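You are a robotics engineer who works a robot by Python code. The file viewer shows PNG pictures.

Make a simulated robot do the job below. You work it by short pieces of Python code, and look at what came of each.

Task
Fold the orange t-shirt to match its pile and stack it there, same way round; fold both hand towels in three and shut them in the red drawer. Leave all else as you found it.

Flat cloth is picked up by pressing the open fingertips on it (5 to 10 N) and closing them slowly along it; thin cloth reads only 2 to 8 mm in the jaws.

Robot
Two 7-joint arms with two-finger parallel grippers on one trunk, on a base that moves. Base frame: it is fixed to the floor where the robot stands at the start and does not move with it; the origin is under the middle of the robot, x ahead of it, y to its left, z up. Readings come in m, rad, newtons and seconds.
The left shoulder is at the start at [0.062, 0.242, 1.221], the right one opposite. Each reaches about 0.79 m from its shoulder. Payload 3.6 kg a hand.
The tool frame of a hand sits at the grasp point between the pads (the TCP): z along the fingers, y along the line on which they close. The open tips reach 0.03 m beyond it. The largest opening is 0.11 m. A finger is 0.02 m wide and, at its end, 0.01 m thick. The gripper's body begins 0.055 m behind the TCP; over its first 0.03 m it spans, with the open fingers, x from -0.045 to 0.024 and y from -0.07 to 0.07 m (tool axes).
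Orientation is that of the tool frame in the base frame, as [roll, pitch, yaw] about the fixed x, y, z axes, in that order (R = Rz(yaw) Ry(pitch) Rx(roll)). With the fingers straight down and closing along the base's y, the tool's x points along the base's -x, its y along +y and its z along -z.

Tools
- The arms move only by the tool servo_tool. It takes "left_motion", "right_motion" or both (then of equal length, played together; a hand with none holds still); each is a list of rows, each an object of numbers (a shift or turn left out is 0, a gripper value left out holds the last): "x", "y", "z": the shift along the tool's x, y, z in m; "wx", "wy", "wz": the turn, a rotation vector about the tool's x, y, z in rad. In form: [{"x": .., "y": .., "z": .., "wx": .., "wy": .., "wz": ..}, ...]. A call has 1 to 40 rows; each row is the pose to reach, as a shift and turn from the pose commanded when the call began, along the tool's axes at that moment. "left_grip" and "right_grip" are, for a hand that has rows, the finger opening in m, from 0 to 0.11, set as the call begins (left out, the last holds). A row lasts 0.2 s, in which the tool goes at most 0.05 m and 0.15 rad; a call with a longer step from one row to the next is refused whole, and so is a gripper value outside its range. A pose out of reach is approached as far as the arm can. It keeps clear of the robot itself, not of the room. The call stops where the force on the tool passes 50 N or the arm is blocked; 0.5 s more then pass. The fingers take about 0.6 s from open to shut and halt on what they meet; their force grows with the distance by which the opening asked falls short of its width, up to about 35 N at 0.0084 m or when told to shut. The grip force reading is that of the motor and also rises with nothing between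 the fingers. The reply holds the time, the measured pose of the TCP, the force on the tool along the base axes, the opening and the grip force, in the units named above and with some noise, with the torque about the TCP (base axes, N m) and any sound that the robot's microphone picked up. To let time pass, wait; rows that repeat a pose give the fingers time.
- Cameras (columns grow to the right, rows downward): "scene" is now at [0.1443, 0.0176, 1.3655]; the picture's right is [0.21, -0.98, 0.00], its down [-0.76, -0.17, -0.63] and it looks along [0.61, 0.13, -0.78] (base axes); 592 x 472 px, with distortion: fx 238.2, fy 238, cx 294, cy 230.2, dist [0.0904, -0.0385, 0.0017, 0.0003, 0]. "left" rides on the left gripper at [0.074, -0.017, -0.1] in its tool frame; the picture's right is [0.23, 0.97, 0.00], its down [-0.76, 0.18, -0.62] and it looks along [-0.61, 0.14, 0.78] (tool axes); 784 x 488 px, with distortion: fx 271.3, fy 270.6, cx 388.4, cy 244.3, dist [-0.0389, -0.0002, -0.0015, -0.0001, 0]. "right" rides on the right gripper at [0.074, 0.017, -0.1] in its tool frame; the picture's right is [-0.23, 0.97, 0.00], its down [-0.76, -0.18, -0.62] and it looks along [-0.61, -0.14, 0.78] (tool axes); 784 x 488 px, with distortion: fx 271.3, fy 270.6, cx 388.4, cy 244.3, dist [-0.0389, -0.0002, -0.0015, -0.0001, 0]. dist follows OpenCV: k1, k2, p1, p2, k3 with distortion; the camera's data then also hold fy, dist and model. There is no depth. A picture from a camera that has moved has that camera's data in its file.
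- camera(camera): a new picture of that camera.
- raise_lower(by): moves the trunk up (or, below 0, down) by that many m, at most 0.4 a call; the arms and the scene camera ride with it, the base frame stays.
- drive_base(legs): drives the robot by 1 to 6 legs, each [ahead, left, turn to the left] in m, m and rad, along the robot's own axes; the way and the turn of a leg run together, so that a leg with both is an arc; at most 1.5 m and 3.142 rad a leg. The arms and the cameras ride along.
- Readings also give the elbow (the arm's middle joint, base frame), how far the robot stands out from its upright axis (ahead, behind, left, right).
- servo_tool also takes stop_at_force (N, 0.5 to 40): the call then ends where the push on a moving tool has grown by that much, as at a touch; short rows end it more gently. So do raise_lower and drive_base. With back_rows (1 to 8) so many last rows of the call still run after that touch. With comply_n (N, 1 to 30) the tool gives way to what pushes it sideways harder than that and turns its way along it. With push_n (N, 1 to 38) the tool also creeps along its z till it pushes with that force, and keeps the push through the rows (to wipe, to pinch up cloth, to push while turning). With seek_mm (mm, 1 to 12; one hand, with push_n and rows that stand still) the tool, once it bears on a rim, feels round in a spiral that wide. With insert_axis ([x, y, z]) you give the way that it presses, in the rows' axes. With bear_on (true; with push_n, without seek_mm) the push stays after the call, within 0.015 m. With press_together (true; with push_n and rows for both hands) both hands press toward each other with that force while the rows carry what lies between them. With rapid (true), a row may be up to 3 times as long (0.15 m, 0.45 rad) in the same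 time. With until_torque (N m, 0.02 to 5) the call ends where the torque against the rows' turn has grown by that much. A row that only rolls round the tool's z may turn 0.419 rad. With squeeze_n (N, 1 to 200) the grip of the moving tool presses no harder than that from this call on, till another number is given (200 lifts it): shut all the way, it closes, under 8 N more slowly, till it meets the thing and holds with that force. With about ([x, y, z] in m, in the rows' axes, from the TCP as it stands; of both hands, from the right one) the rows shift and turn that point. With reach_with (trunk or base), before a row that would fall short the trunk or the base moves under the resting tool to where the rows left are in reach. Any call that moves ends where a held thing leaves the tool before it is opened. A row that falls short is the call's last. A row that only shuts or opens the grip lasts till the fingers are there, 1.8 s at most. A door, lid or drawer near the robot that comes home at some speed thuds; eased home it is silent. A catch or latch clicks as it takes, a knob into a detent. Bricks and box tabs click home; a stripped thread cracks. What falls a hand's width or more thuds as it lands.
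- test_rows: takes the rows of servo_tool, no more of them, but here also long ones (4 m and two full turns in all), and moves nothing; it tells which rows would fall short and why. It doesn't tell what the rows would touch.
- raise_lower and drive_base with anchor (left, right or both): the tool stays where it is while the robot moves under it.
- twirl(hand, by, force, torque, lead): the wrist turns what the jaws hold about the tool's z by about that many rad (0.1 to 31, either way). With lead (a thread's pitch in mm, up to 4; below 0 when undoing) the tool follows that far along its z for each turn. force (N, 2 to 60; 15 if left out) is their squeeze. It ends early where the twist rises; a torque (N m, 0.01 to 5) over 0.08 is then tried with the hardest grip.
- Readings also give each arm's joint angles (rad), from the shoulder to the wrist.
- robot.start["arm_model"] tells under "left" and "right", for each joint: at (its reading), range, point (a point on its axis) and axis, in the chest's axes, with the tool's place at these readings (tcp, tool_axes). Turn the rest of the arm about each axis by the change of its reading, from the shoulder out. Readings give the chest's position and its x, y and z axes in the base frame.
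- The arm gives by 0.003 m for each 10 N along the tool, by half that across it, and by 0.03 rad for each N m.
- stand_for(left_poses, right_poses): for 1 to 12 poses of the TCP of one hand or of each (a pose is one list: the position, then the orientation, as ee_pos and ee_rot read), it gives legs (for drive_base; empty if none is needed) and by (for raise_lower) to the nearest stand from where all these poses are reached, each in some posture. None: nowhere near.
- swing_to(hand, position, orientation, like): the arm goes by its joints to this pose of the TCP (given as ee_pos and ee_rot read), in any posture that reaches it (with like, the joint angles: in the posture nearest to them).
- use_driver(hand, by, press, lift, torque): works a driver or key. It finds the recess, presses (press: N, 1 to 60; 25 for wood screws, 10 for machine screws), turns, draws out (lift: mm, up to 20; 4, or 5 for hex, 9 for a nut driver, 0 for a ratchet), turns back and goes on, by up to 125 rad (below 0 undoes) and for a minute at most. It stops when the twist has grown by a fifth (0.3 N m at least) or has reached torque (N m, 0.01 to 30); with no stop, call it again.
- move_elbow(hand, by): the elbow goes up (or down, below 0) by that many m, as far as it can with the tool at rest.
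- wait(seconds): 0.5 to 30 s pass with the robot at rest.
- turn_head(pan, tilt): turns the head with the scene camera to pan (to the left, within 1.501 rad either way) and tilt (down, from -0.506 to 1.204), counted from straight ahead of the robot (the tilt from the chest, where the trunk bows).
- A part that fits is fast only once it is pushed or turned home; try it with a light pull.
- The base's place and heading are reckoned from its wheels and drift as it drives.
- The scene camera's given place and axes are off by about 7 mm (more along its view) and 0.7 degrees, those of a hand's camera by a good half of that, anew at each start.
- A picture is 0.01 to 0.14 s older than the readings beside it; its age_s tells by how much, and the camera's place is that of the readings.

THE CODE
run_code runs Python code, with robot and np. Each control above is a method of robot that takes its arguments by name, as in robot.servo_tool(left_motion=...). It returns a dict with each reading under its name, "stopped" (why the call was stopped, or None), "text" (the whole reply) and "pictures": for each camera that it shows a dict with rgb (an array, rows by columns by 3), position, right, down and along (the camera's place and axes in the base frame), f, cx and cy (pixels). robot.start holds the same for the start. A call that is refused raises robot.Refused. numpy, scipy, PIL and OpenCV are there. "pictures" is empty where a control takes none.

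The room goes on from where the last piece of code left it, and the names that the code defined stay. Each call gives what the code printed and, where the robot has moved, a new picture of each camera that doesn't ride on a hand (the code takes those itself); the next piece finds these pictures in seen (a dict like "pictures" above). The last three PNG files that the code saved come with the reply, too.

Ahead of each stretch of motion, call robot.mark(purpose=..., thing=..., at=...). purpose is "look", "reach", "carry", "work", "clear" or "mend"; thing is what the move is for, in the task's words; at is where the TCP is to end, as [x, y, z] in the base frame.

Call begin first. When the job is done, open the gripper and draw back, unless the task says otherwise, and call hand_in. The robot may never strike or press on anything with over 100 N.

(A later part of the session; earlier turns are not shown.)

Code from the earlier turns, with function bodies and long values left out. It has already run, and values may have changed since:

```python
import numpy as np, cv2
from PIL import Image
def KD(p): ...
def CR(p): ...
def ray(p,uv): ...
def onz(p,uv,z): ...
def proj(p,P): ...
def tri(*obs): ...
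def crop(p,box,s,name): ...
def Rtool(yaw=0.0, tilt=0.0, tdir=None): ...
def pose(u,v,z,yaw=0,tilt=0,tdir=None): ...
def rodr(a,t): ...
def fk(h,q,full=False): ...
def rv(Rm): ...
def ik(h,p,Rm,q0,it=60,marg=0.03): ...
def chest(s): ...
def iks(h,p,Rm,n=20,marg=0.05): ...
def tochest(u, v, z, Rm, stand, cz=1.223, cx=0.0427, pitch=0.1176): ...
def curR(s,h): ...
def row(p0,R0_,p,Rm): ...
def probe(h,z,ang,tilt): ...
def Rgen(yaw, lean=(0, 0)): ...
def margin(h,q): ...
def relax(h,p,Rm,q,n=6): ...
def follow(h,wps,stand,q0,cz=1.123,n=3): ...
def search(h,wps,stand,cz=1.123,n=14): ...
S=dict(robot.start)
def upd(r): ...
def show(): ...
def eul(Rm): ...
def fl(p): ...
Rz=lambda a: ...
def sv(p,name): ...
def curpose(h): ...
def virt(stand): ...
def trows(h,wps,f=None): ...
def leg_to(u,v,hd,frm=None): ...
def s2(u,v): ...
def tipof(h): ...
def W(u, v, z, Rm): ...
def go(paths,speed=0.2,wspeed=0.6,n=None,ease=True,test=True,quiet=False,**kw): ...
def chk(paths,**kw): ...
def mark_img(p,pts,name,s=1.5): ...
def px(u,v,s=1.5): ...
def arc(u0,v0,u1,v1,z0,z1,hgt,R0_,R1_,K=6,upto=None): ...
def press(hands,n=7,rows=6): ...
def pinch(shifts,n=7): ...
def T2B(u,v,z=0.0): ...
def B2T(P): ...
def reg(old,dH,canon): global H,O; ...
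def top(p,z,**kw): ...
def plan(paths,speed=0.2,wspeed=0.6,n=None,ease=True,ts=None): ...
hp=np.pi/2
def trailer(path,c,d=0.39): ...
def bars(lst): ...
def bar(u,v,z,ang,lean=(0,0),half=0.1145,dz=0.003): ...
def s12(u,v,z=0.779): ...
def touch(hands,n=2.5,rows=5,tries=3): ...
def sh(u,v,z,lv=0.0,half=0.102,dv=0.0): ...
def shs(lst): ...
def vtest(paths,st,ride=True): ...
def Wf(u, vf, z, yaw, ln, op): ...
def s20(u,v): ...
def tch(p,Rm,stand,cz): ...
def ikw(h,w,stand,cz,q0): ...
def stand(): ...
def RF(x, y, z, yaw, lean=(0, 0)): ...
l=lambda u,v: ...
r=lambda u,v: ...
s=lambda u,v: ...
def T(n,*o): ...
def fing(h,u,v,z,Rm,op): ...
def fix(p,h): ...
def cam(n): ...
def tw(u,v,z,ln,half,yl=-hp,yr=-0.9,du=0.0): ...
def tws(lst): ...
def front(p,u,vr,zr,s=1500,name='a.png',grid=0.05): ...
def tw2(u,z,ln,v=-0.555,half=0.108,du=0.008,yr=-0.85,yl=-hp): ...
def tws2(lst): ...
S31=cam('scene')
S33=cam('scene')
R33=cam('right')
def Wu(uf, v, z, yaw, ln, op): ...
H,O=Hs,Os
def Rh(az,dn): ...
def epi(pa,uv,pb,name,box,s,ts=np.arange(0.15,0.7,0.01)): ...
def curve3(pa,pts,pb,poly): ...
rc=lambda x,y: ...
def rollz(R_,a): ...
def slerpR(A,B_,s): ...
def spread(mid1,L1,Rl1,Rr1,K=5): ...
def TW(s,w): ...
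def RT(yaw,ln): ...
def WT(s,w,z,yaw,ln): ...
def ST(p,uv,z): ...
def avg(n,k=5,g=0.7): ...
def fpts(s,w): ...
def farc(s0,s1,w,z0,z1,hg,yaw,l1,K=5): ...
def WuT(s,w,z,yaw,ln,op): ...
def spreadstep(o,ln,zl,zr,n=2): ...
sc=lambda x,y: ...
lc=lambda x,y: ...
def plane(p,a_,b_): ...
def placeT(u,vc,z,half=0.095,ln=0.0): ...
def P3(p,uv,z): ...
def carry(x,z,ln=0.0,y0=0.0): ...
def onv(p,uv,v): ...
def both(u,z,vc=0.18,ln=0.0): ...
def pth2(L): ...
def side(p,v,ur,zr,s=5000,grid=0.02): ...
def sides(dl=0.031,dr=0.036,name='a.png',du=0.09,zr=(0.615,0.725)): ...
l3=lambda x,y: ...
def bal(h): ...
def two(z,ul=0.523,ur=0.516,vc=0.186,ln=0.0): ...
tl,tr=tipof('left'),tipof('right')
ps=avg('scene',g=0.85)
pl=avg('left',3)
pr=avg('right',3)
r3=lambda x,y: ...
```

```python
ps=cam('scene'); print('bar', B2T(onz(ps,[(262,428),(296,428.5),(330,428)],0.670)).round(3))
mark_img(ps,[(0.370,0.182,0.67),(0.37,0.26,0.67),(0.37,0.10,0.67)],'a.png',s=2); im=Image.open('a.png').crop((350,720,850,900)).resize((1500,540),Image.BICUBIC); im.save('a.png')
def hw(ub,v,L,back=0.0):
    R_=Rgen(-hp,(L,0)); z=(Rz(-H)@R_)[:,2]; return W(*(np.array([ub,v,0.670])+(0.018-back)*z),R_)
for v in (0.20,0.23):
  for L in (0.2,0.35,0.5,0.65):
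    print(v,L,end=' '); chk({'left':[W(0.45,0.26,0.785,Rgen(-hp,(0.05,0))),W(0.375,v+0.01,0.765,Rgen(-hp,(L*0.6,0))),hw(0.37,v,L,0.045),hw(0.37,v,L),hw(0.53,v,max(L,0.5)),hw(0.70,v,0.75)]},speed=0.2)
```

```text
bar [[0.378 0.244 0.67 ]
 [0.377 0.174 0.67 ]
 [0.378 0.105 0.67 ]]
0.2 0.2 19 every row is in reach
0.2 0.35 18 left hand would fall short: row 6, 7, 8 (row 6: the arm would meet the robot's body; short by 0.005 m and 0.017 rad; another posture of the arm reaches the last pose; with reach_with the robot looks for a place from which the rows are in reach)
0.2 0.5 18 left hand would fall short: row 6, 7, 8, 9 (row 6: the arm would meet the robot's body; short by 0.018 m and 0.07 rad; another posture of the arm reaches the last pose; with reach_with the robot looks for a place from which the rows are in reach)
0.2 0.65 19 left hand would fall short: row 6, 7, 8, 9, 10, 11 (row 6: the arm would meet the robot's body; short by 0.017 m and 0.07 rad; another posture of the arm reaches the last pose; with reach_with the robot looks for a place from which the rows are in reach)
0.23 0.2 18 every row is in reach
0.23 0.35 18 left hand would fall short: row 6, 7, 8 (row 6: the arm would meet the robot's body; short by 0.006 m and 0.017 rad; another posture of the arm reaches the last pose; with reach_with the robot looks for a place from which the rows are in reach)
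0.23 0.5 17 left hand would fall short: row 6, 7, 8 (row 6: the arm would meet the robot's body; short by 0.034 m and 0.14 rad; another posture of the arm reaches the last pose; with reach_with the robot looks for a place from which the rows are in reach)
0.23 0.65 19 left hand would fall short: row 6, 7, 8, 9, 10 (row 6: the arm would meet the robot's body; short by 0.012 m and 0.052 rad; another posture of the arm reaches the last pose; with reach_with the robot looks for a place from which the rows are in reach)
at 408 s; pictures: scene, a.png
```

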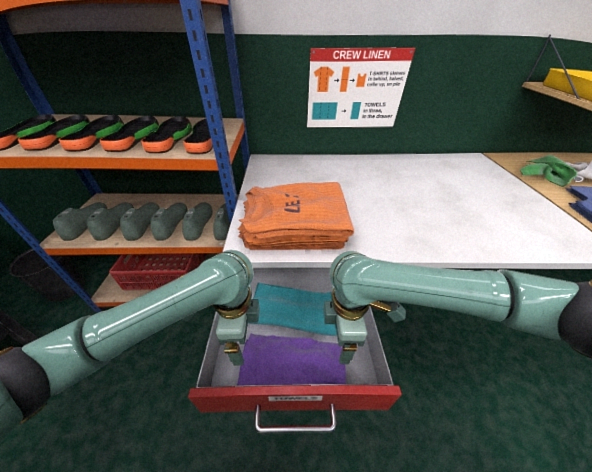

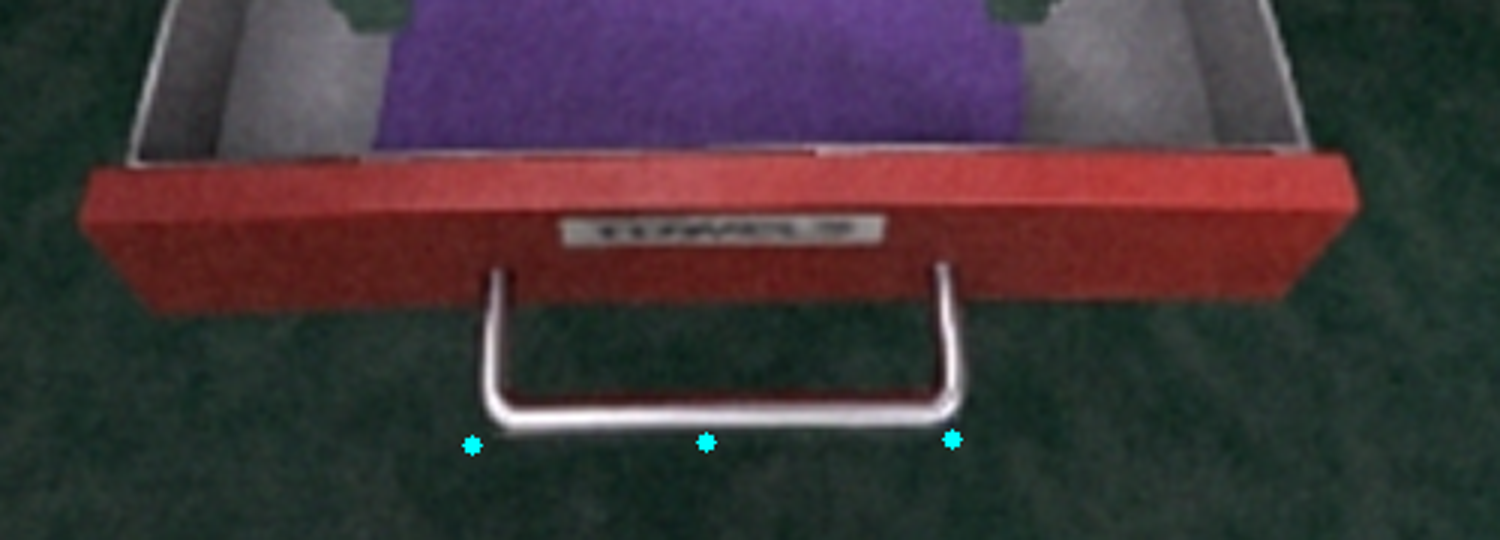

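```python
def pw(ub,L,gap=0.0,v=0.19):
    R_=Rgen(-hp,(L,0)); z=np.array([np.sin(L),0,-np.cos(L)]); yf=np.array([np.cos(L),0,np.sin(L)])
    return W(*(np.array([ub,v,0.670])+0.028*z-(0.006+0.014+gap)*yf),R_)
pp={'left':[W(0.45,0.26,0.785,Rgen(-hp,(0.02,0))),W(0.365,0.215,0.755,Rgen(-hp,(0.02,0))),W(0.342,0.20,0.69,Rgen(-hp,(0.06,0))),pw(0.37,0.1,0.009)],
    'right':[RF(0.44,-0.2,0.93,hp,(0.1,0))]}
chk(pp,speed=0.18)
chk({'left':pp['left']+[pw(0.40,0.12),pw(0.52,0.3),pw(0.66,0.48),pw(0.71,0.48)]},speed=0.22)
robot.mark(purpose='reach',thing='red drawer',at=fl(pp['left'][-1][0]))
go(pp,speed=0.18,left_grip=0.0,right_grip=0.08)
pl=cam('left'); sv(pl,'l.png')
```

```text
10 every row is in reach
19 every row is in reach
t 411.2 stop None stand [0.075 0.179] -0.007 chest [0.0953, 0.2406, 1.1522] pitch 0.181
  left [0.3438 0.1881 0.6701] F [7.5, 0.3, 3.0] open 0.0623 3.3 q [ 0.66  0.27 -1.54  1.87  1.01 -1.96  0.64] elb [0.31 0.48 0.88]
  right [ 0.5107 -0.0231  0.96  ] F [0.1, 0.1, 0.0] open 0.0805 0.1 q [ 1.69  0.89 -1.5   2.16  2.09 -1.94  0.32] elb [ 0.38 -0.29  1.14]
  >> ["left joints allow a turn about the tool's z of: [4.189, -2.967]", "right joints allow a turn about the tool's z of: [2.793, -3.84]"]
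  tips [0.3471 0.1881 0.6403] [ 0.5136 -0.0232  0.9301]
at 411 s; pictures: scene, l.png
```

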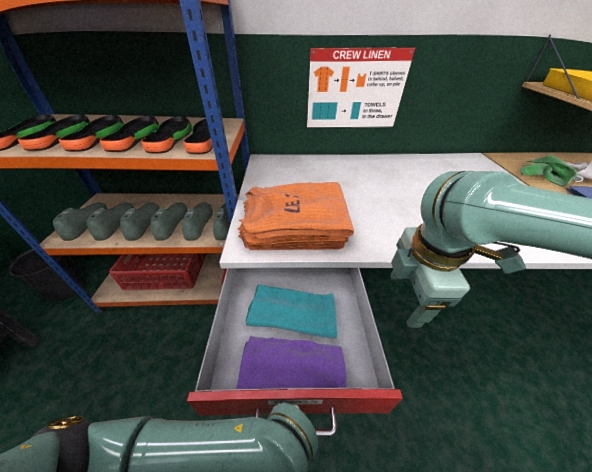

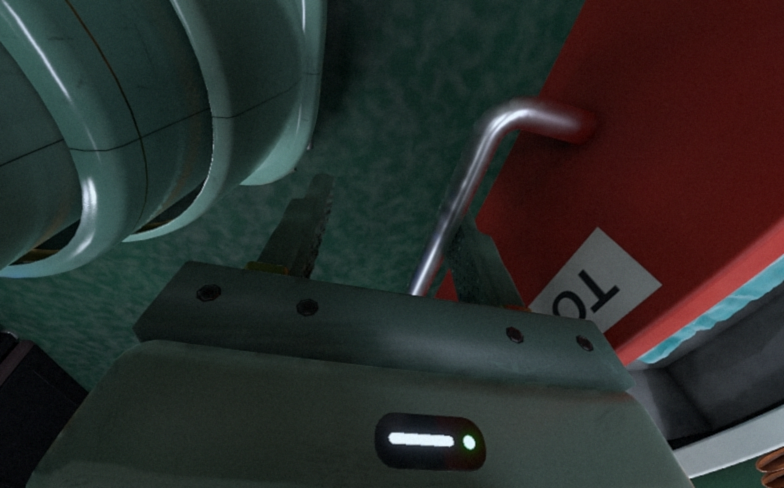

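```python
r=robot.camera(camera='left'); print(r['text'][:700]); pl=fix(r['pictures']['left'],'left'); sv(pl,'l.png')
ps=cam('scene'); top(ps,0.735,ur=(0.3,0.8),vr=(-0.1,0.5),s=1600,grid=0.05,name='a.png'); top(ps,0.655,ur=(0.38,0.8),vr=(-0.05,0.42),s=2200,grid=0.05,name='b.png')
```

```text
taken
at 414 s; pictures: l.png, a.png, b.png
```

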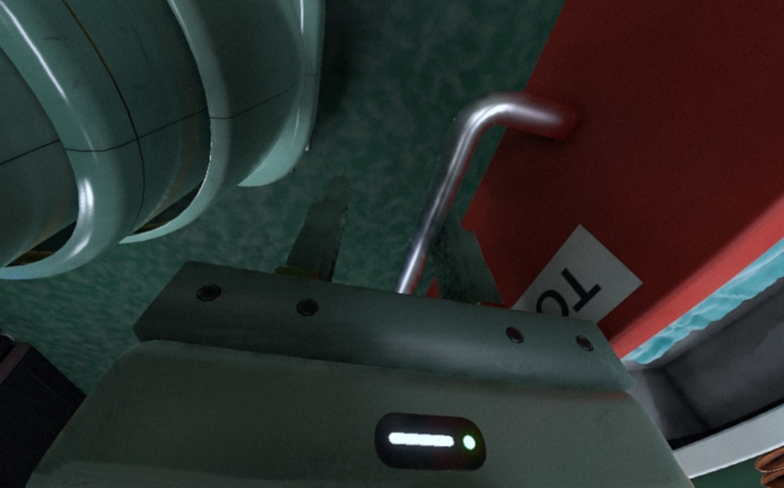

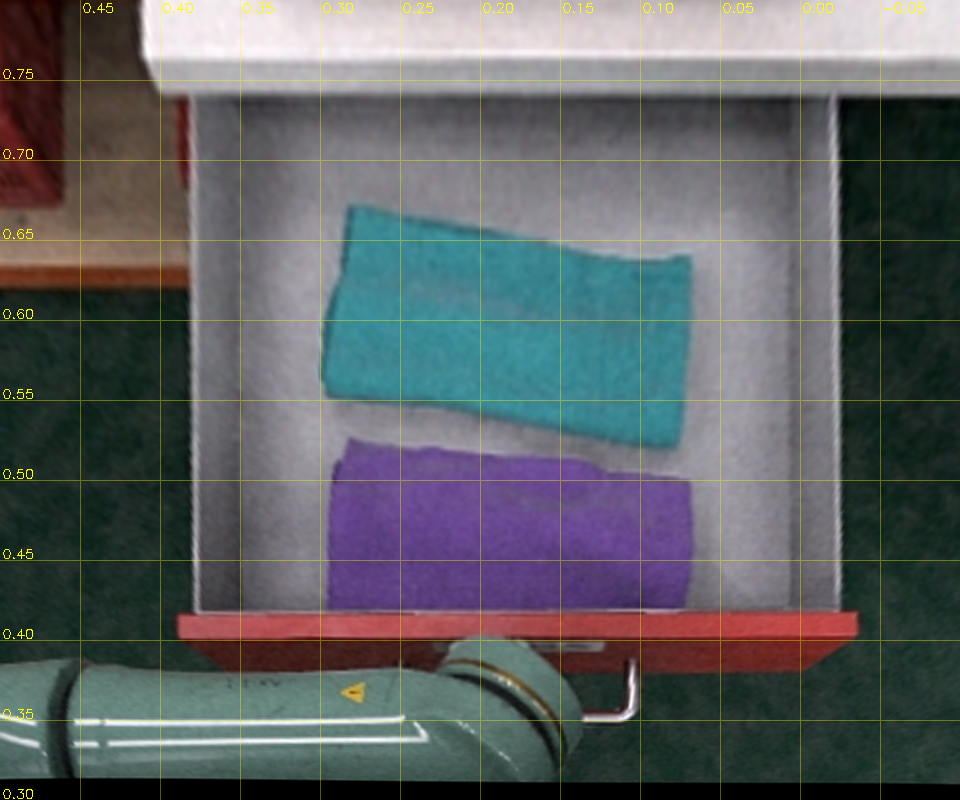

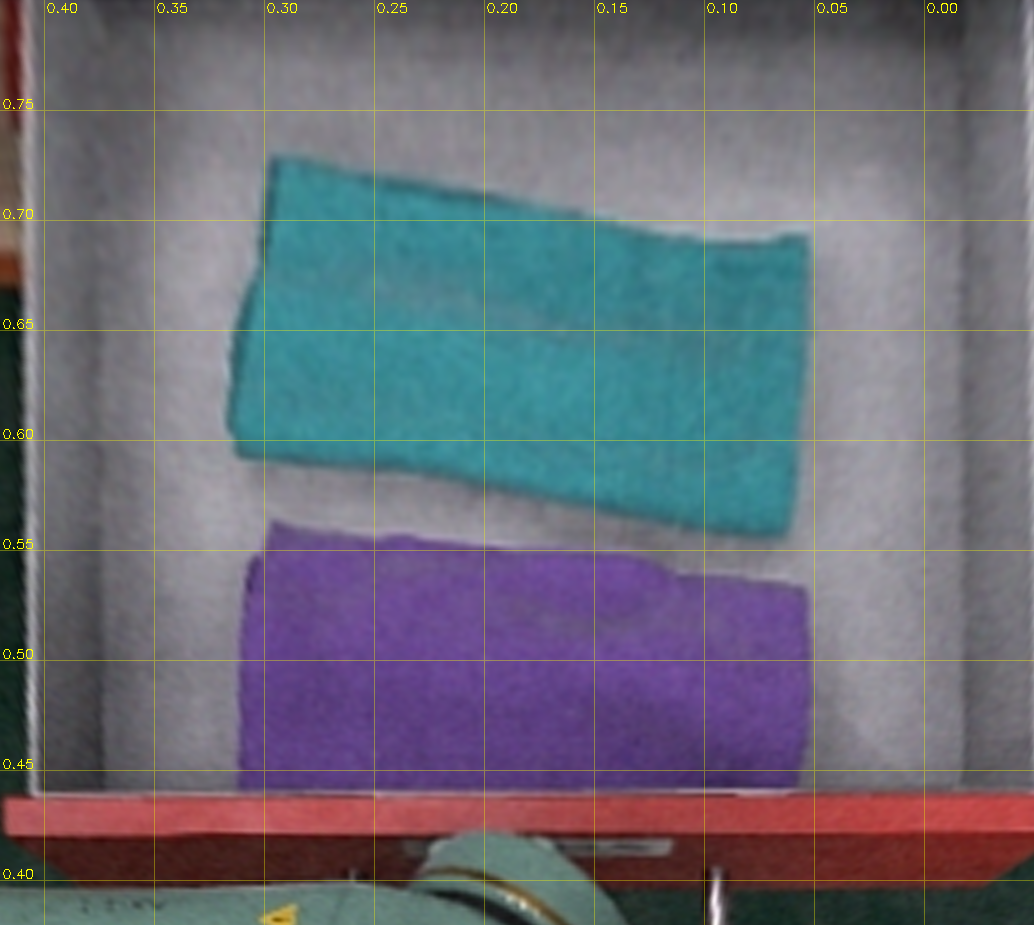

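```python
def tw(ub,L,v=0.188): return (T2B(ub,v,0.670),Rgen(-hp,(L,0)))
robot.mark(purpose='work',thing='red drawer',at=fl(tw(0.696,0.7)[0]))
p_,R_=curpose('left')
upd(robot.servo_tool(left_motion=[row(p_,R_,*tw(0.355,0.1)),row(p_,R_,*tw(0.366,0.1))],left_grip=0.0,squeeze_n=25)); show()
tc=B2T(S['left_ee_pos']); print(tc)
go({'left':[tw(0.42,0.16),tw(0.54,0.42),tw(0.665,0.7)]},speed=0.1,comply_n=6)
pl=cam('left'); sv(pl,'l.png')
```

```text
t 414.6 stop None stand [0.075 0.179] -0.007 chest [0.0942, 0.2403, 1.1522] pitch 0.18
  left [0.3598 0.1877 0.6669] F [-6.5, -2.3, -5.1] open 0.0295 21.4 q [ 0.68  0.27 -1.54  1.83  1.   -1.92  0.6 ] elb [0.31 0.48 0.88]
  right [ 0.5091 -0.0233  0.9608] F [-0.2, 0.3, 0.2] open 0.0805 0.1 q [ 1.69  0.89 -1.5   2.16  2.09 -1.94  0.33] elb [ 0.38 -0.29  1.14]
  >> ["left joints allow a turn about the tool's z of: [4.014, -2.967]"]
[0.3598 0.1877 0.6669]
t 418.4 stop None stand [0.075 0.179] -0.007 chest [0.0939, 0.2406, 1.1523] pitch 0.18
  left [0.6628 0.1863 0.6552] F [-8.9, 3.9, 13.2] open 0.0117 19.6 q [ 0.99 -0.   -1.47  0.88  0.53 -1.08  0.06] elb [0.39 0.39 0.94]
  right [ 0.5087 -0.0228  0.9608] F [0.0, 0.1, 0.1] open 0.0805 0.1 q [ 1.69  0.89 -1.5   2.17  2.09 -1.94  0.33] elb [ 0.38 -0.29  1.14]
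  >> ["left joints allow a turn about the tool's z of: [3.665, -3.316]"]
  tips [0.6802 0.1865 0.6307] [ 0.5116 -0.0229  0.9309]
at 418 s; pictures: scene, l.png
```

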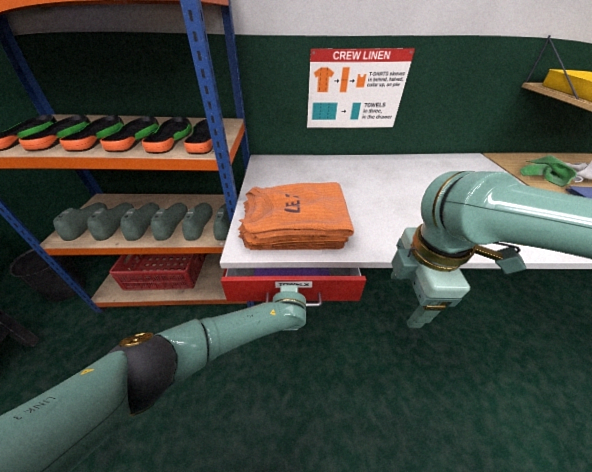

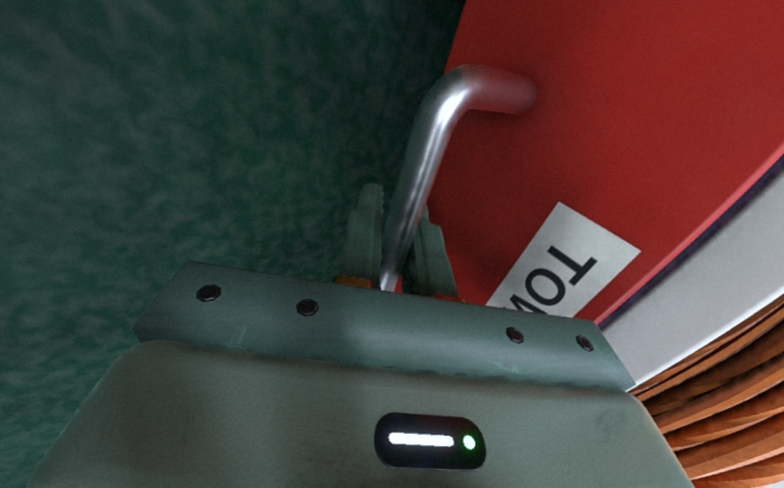

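```python
p_,R_=curpose('left'); print((Rz(-H)@R_).round(3))
pl0=pl
# bar position from the camera: view plane of the bar cut with its known height
n1,c1_=plane(pl,(436,120),(392,270)); ev=Rz(H)@np.array([0,1.,0])
X=np.linalg.solve(np.array([n1,[0,0,1],ev]),[c1_,0.670,ev@p_]); print(B2T(X), R_.T@(X-p_))
ub=0.653
R8=Rgen(-hp,(0.8,0)); z8=np.array([np.sin(0.8),0,-np.cos(0.8)])
tgt=(T2B(*(np.array([ub,0.187,0.670])-0.008*z8)),R8)
go({'left':[tgt]},n=3,left_grip=0.026)
upd(robot.servo_tool(left_motion=[{'z':0}],left_grip=0.0,squeeze_n=200)); show()
pl=cam('left'); sv(pl,'l.png')
```

```text
[[-0.008  0.815  0.579]
 [ 1.     0.007  0.005]
 [ 0.     0.579 -0.815]]
[0.6537 0.1863 0.67  ] [ 0.0001  0.0012 -0.0173]
t 419.5 stop None stand [0.075 0.179] -0.007 chest [0.0949, 0.2404, 1.1523] pitch 0.18
  left [0.651  0.1876 0.6721] F [0.4, 1.1, -0.4] open 0.0257 0.1 q [ 0.92  0.07 -1.51  1.08  0.18 -1.19  0.36] elb [0.38 0.41 0.92]
  right [ 0.5094 -0.0232  0.9607] F [-0.1, 0.0, 0.1] open 0.0805 0.0 q [ 1.69  0.89 -1.5   2.17  2.09 -1.94  0.33] elb [ 0.38 -0.29  1.14]
  >> ["left joints allow a turn about the tool's z of: [4.014, -2.967]"]
  tips [0.6739 0.1878 0.6527] [ 0.5123 -0.0233  0.9308]
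t 420.0 stop None stand [0.075 0.179] -0.007 chest [0.0952, 0.2405, 1.1522] pitch 0.181
  left [0.6511 0.1883 0.6721] F [0.5, 0.1, -0.7] open 0.0117 35.2 q [ 0.92  0.08 -1.51  1.08  0.16 -1.19  0.36] elb [0.37 0.41 0.92]
  right [ 0.5097 -0.0232  0.9606] F [0.0, 0.2, -0.1] open 0.0805 0.1 q [ 1.69  0.89 -1.5   2.17  2.09 -1.94  0.33] elb [ 0.38 -0.29  1.14]
  >> ["left joints allow a turn about the tool's z of: [4.014, -2.967]"]
at 420 s; pictures: scene, l.png
```

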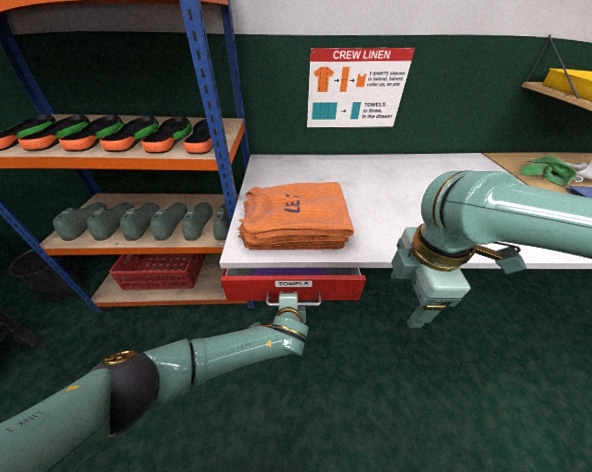

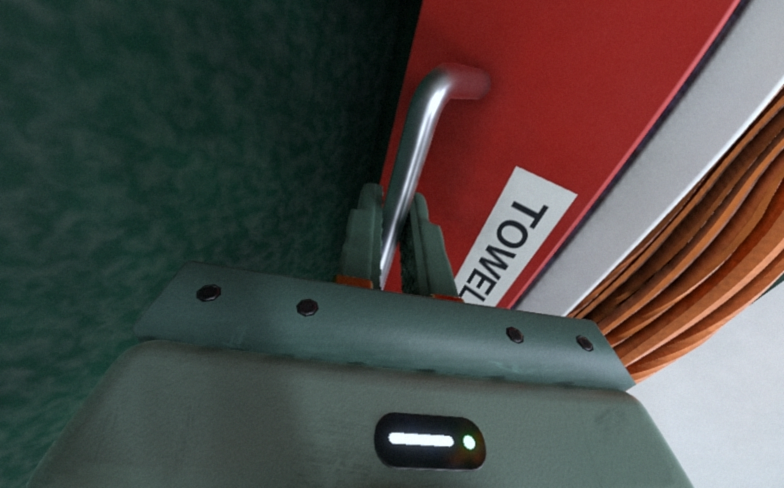

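```python
t1=tipof('left'); Rg=curpose('left')[1]
go({'left':[W(*(t1+[0.056,0,0]),Rg)]},n=4,ease=False,stop_at_force=22)
print(tipof('left')-t1); print(S['text'][-400:])
pl=cam('left'); sv(pl,'l.png')
```

```text
t 423.0 stop stopped in row 4 (left hand): the force on the tool changed by as much as was asked; the commanded pose now lies on the row's line, as far along as the tool got stand [0.075 0.179] -0.007 chest [0.0949, 0.2403, 1.1523] pitch 0.18
  left [0.696  0.1888 0.6723] F [-8.5, 2.9, 6.4] open 0.0119 35.2 q [ 0.99 -0.03 -1.51  0.81  0.17 -1.    0.28] elb [0.39 0.38 0.94]
  right [ 0.5094 -0.0233  0.9606] F [0.1, 0.7, -0.3] open 0.0805 0.1 q [ 1.69  0.89 -1.5   2.17  2.09 -1.94  0.33] elb [ 0.38 -0.29  1.14]
  >> ["left joints allow a turn about the tool's z of: [3.84, -3.316]", 'heard: thud', "stopped in row 4 (left hand): the force on the tool changed by as much as was asked; the commanded pose now lies on the row's line, as far along as the tool got"]
  tips [0.719  0.189  0.6531] [ 0.5123 -0.0234  0.9307]
[0.0448 0.0006 0.0002]
ading: [0.0289, 0.2259, 0.2]
stands out: [0.65, 0.31, 0.3, 0.53]
chest position: [0.0949, 0.2403, 1.1523]
chest axes: [[0.9642, 0.1946, -0.1804], [-0.1978, 0.9803, 0.0002], [0.1768, 0.0354, 0.9836]]
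head pan, tilt: [0.0, 0.719]
heard: thud
stopped in row 4 (left hand): the force on the tool changed by as much as was asked; the commanded pose now lies on the row's line, as far along as the tool got
at 423 s; pictures: scene, l.png
```

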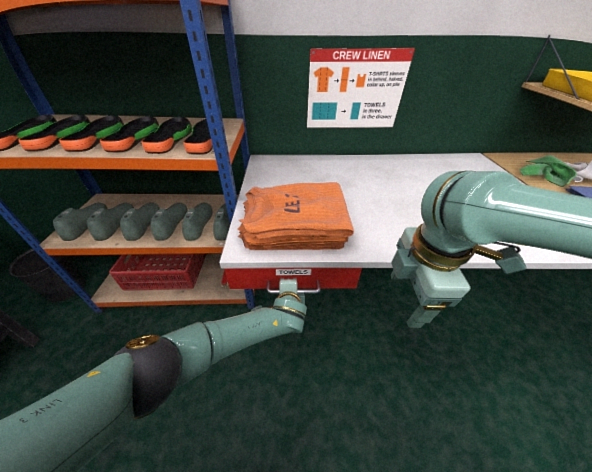

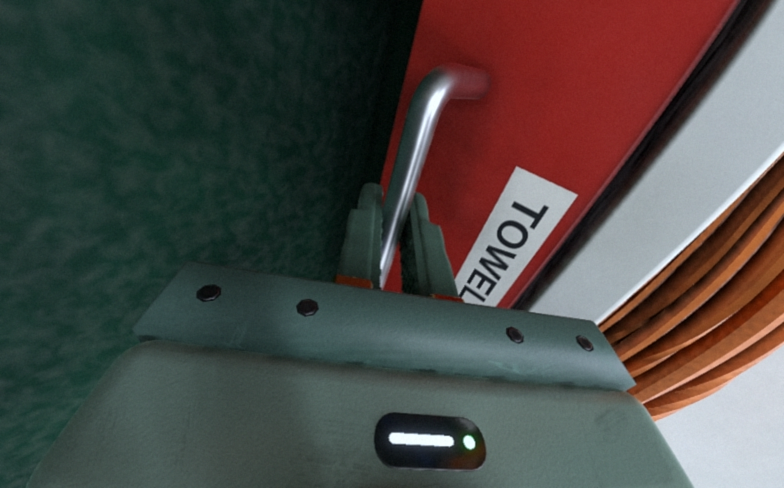

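```python
t2=tipof('left'); Rg=curpose('left')[1]; zg=(Rz(-H)@Rg)[:,2]
pp={'left':[W(*(t2-0.05*zg),Rg),W(0.60,0.24,0.78,Rgen(-hp,(0.6,0))),RF(0.45,0.2,0.93,-hp,(0.35,0))]}
robot.mark(purpose='clear',thing='red drawer',at=fl(pp['left'][-1][0]))
chk(pp,speed=0.2)
upd(robot.servo_tool(left_motion=[{'z':0}],left_grip=0.034))
go(pp,speed=0.2)
ps=avg('scene',g=0.85); pl=avg('left',3,g=0.9); pr=avg('right',3,g=0.9)
crop(ps,(190,150,400,320),6,'c.png'); sv(pl,'l.png'); sv(pr,'r.png')
print('bar now',B2T(onz(ps,[(293,290.5)],0.670)).round(3))
```

```text
12 every row is in reach
t 426.9 stop None stand [0.075 0.179] -0.007 chest [0.0951, 0.2407, 1.152] pitch 0.181
  left [0.5157 0.3762 0.9577] F [0.2, 0.2, -0.8] open 0.0339 0.0 q [ 1.13  0.82 -0.91  2.34  1.92 -2.38  0.55] elb [0.36 0.63 1.03]
  right [ 0.5096 -0.023   0.9605] F [-0.4, 0.3, 0.0] open 0.0805 0.2 q [ 1.7   0.89 -1.5   2.17  2.09 -1.94  0.33] elb [ 0.38 -0.29  1.14]
  >> ["left joints allow a turn about the tool's z of: [3.665, -2.443]"]
  tips [0.5261 0.3761 0.9296] [ 0.5124 -0.0232  0.9306]
bar now [[0.702 0.179 0.67 ]]
at 427 s; pictures: scene, c.png, l.png, r.png
```

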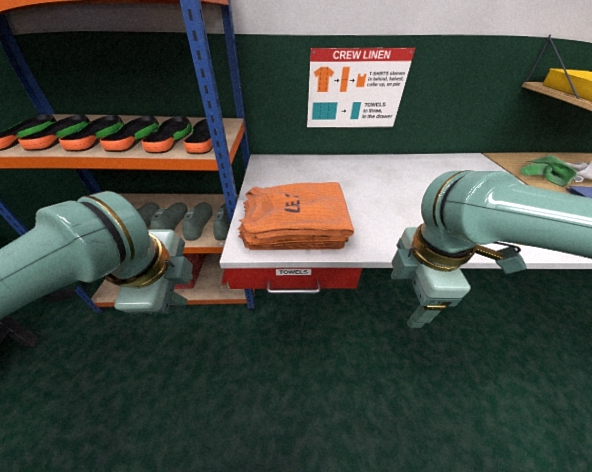

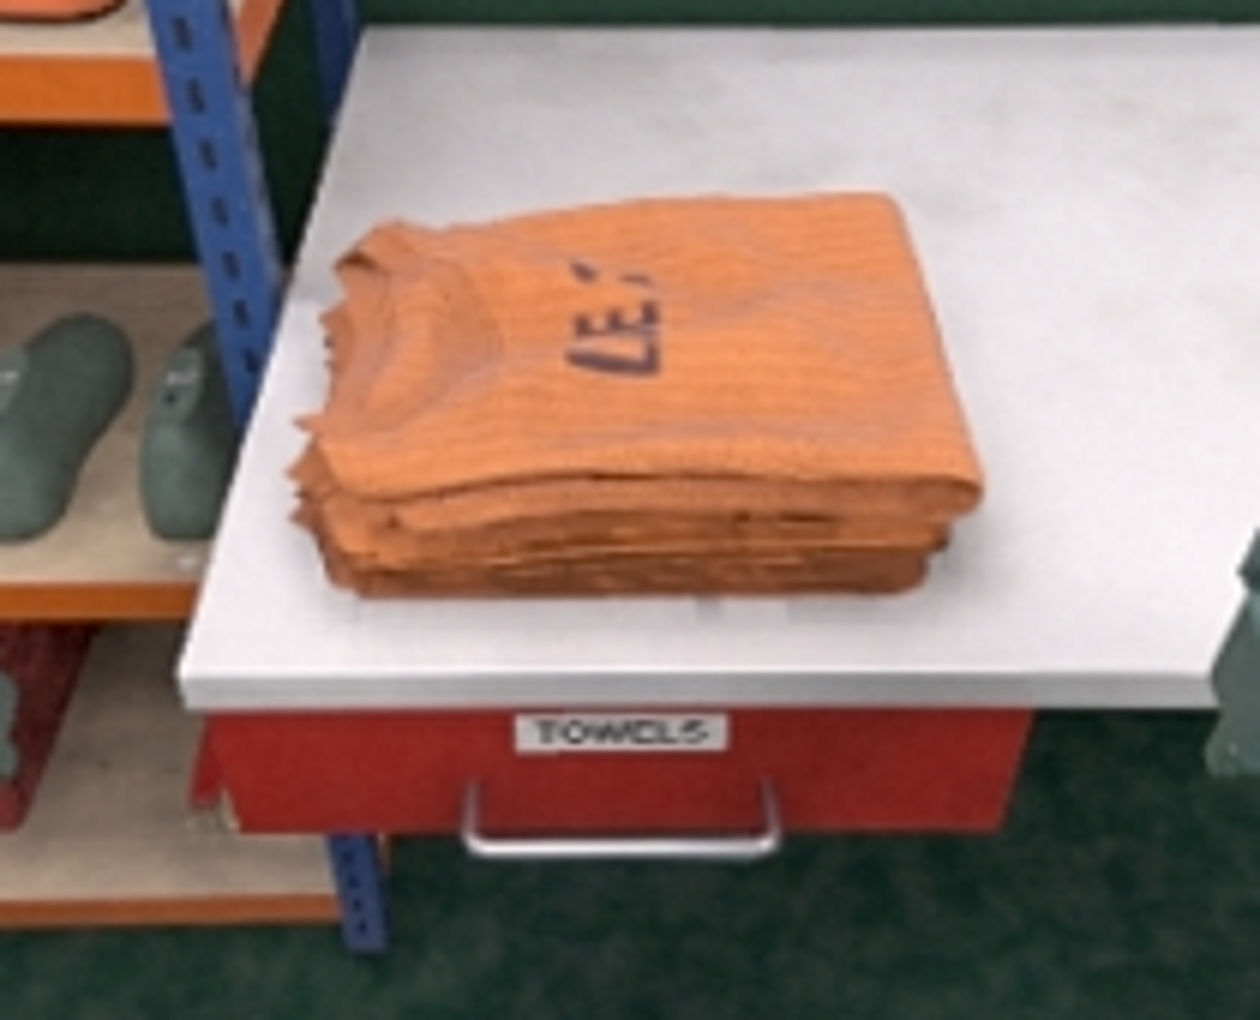

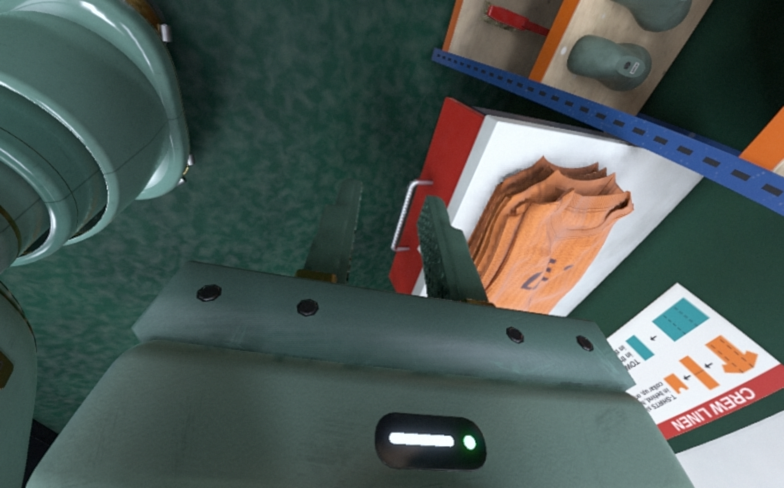

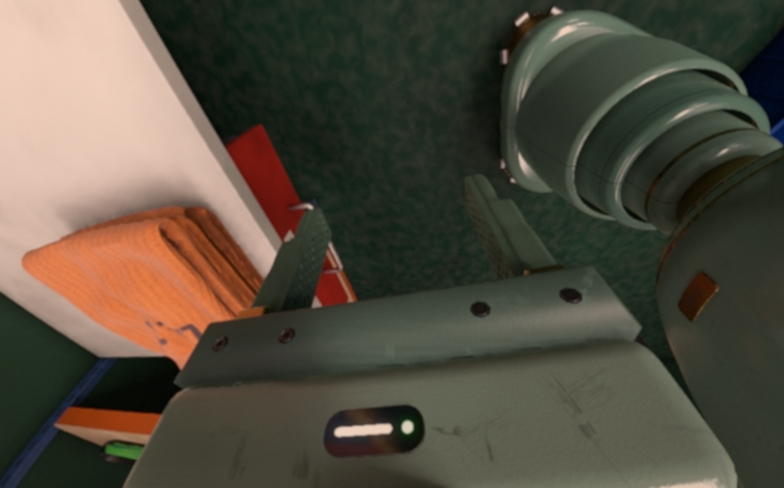

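Request:
hand_in()

```text
Handed in.
```

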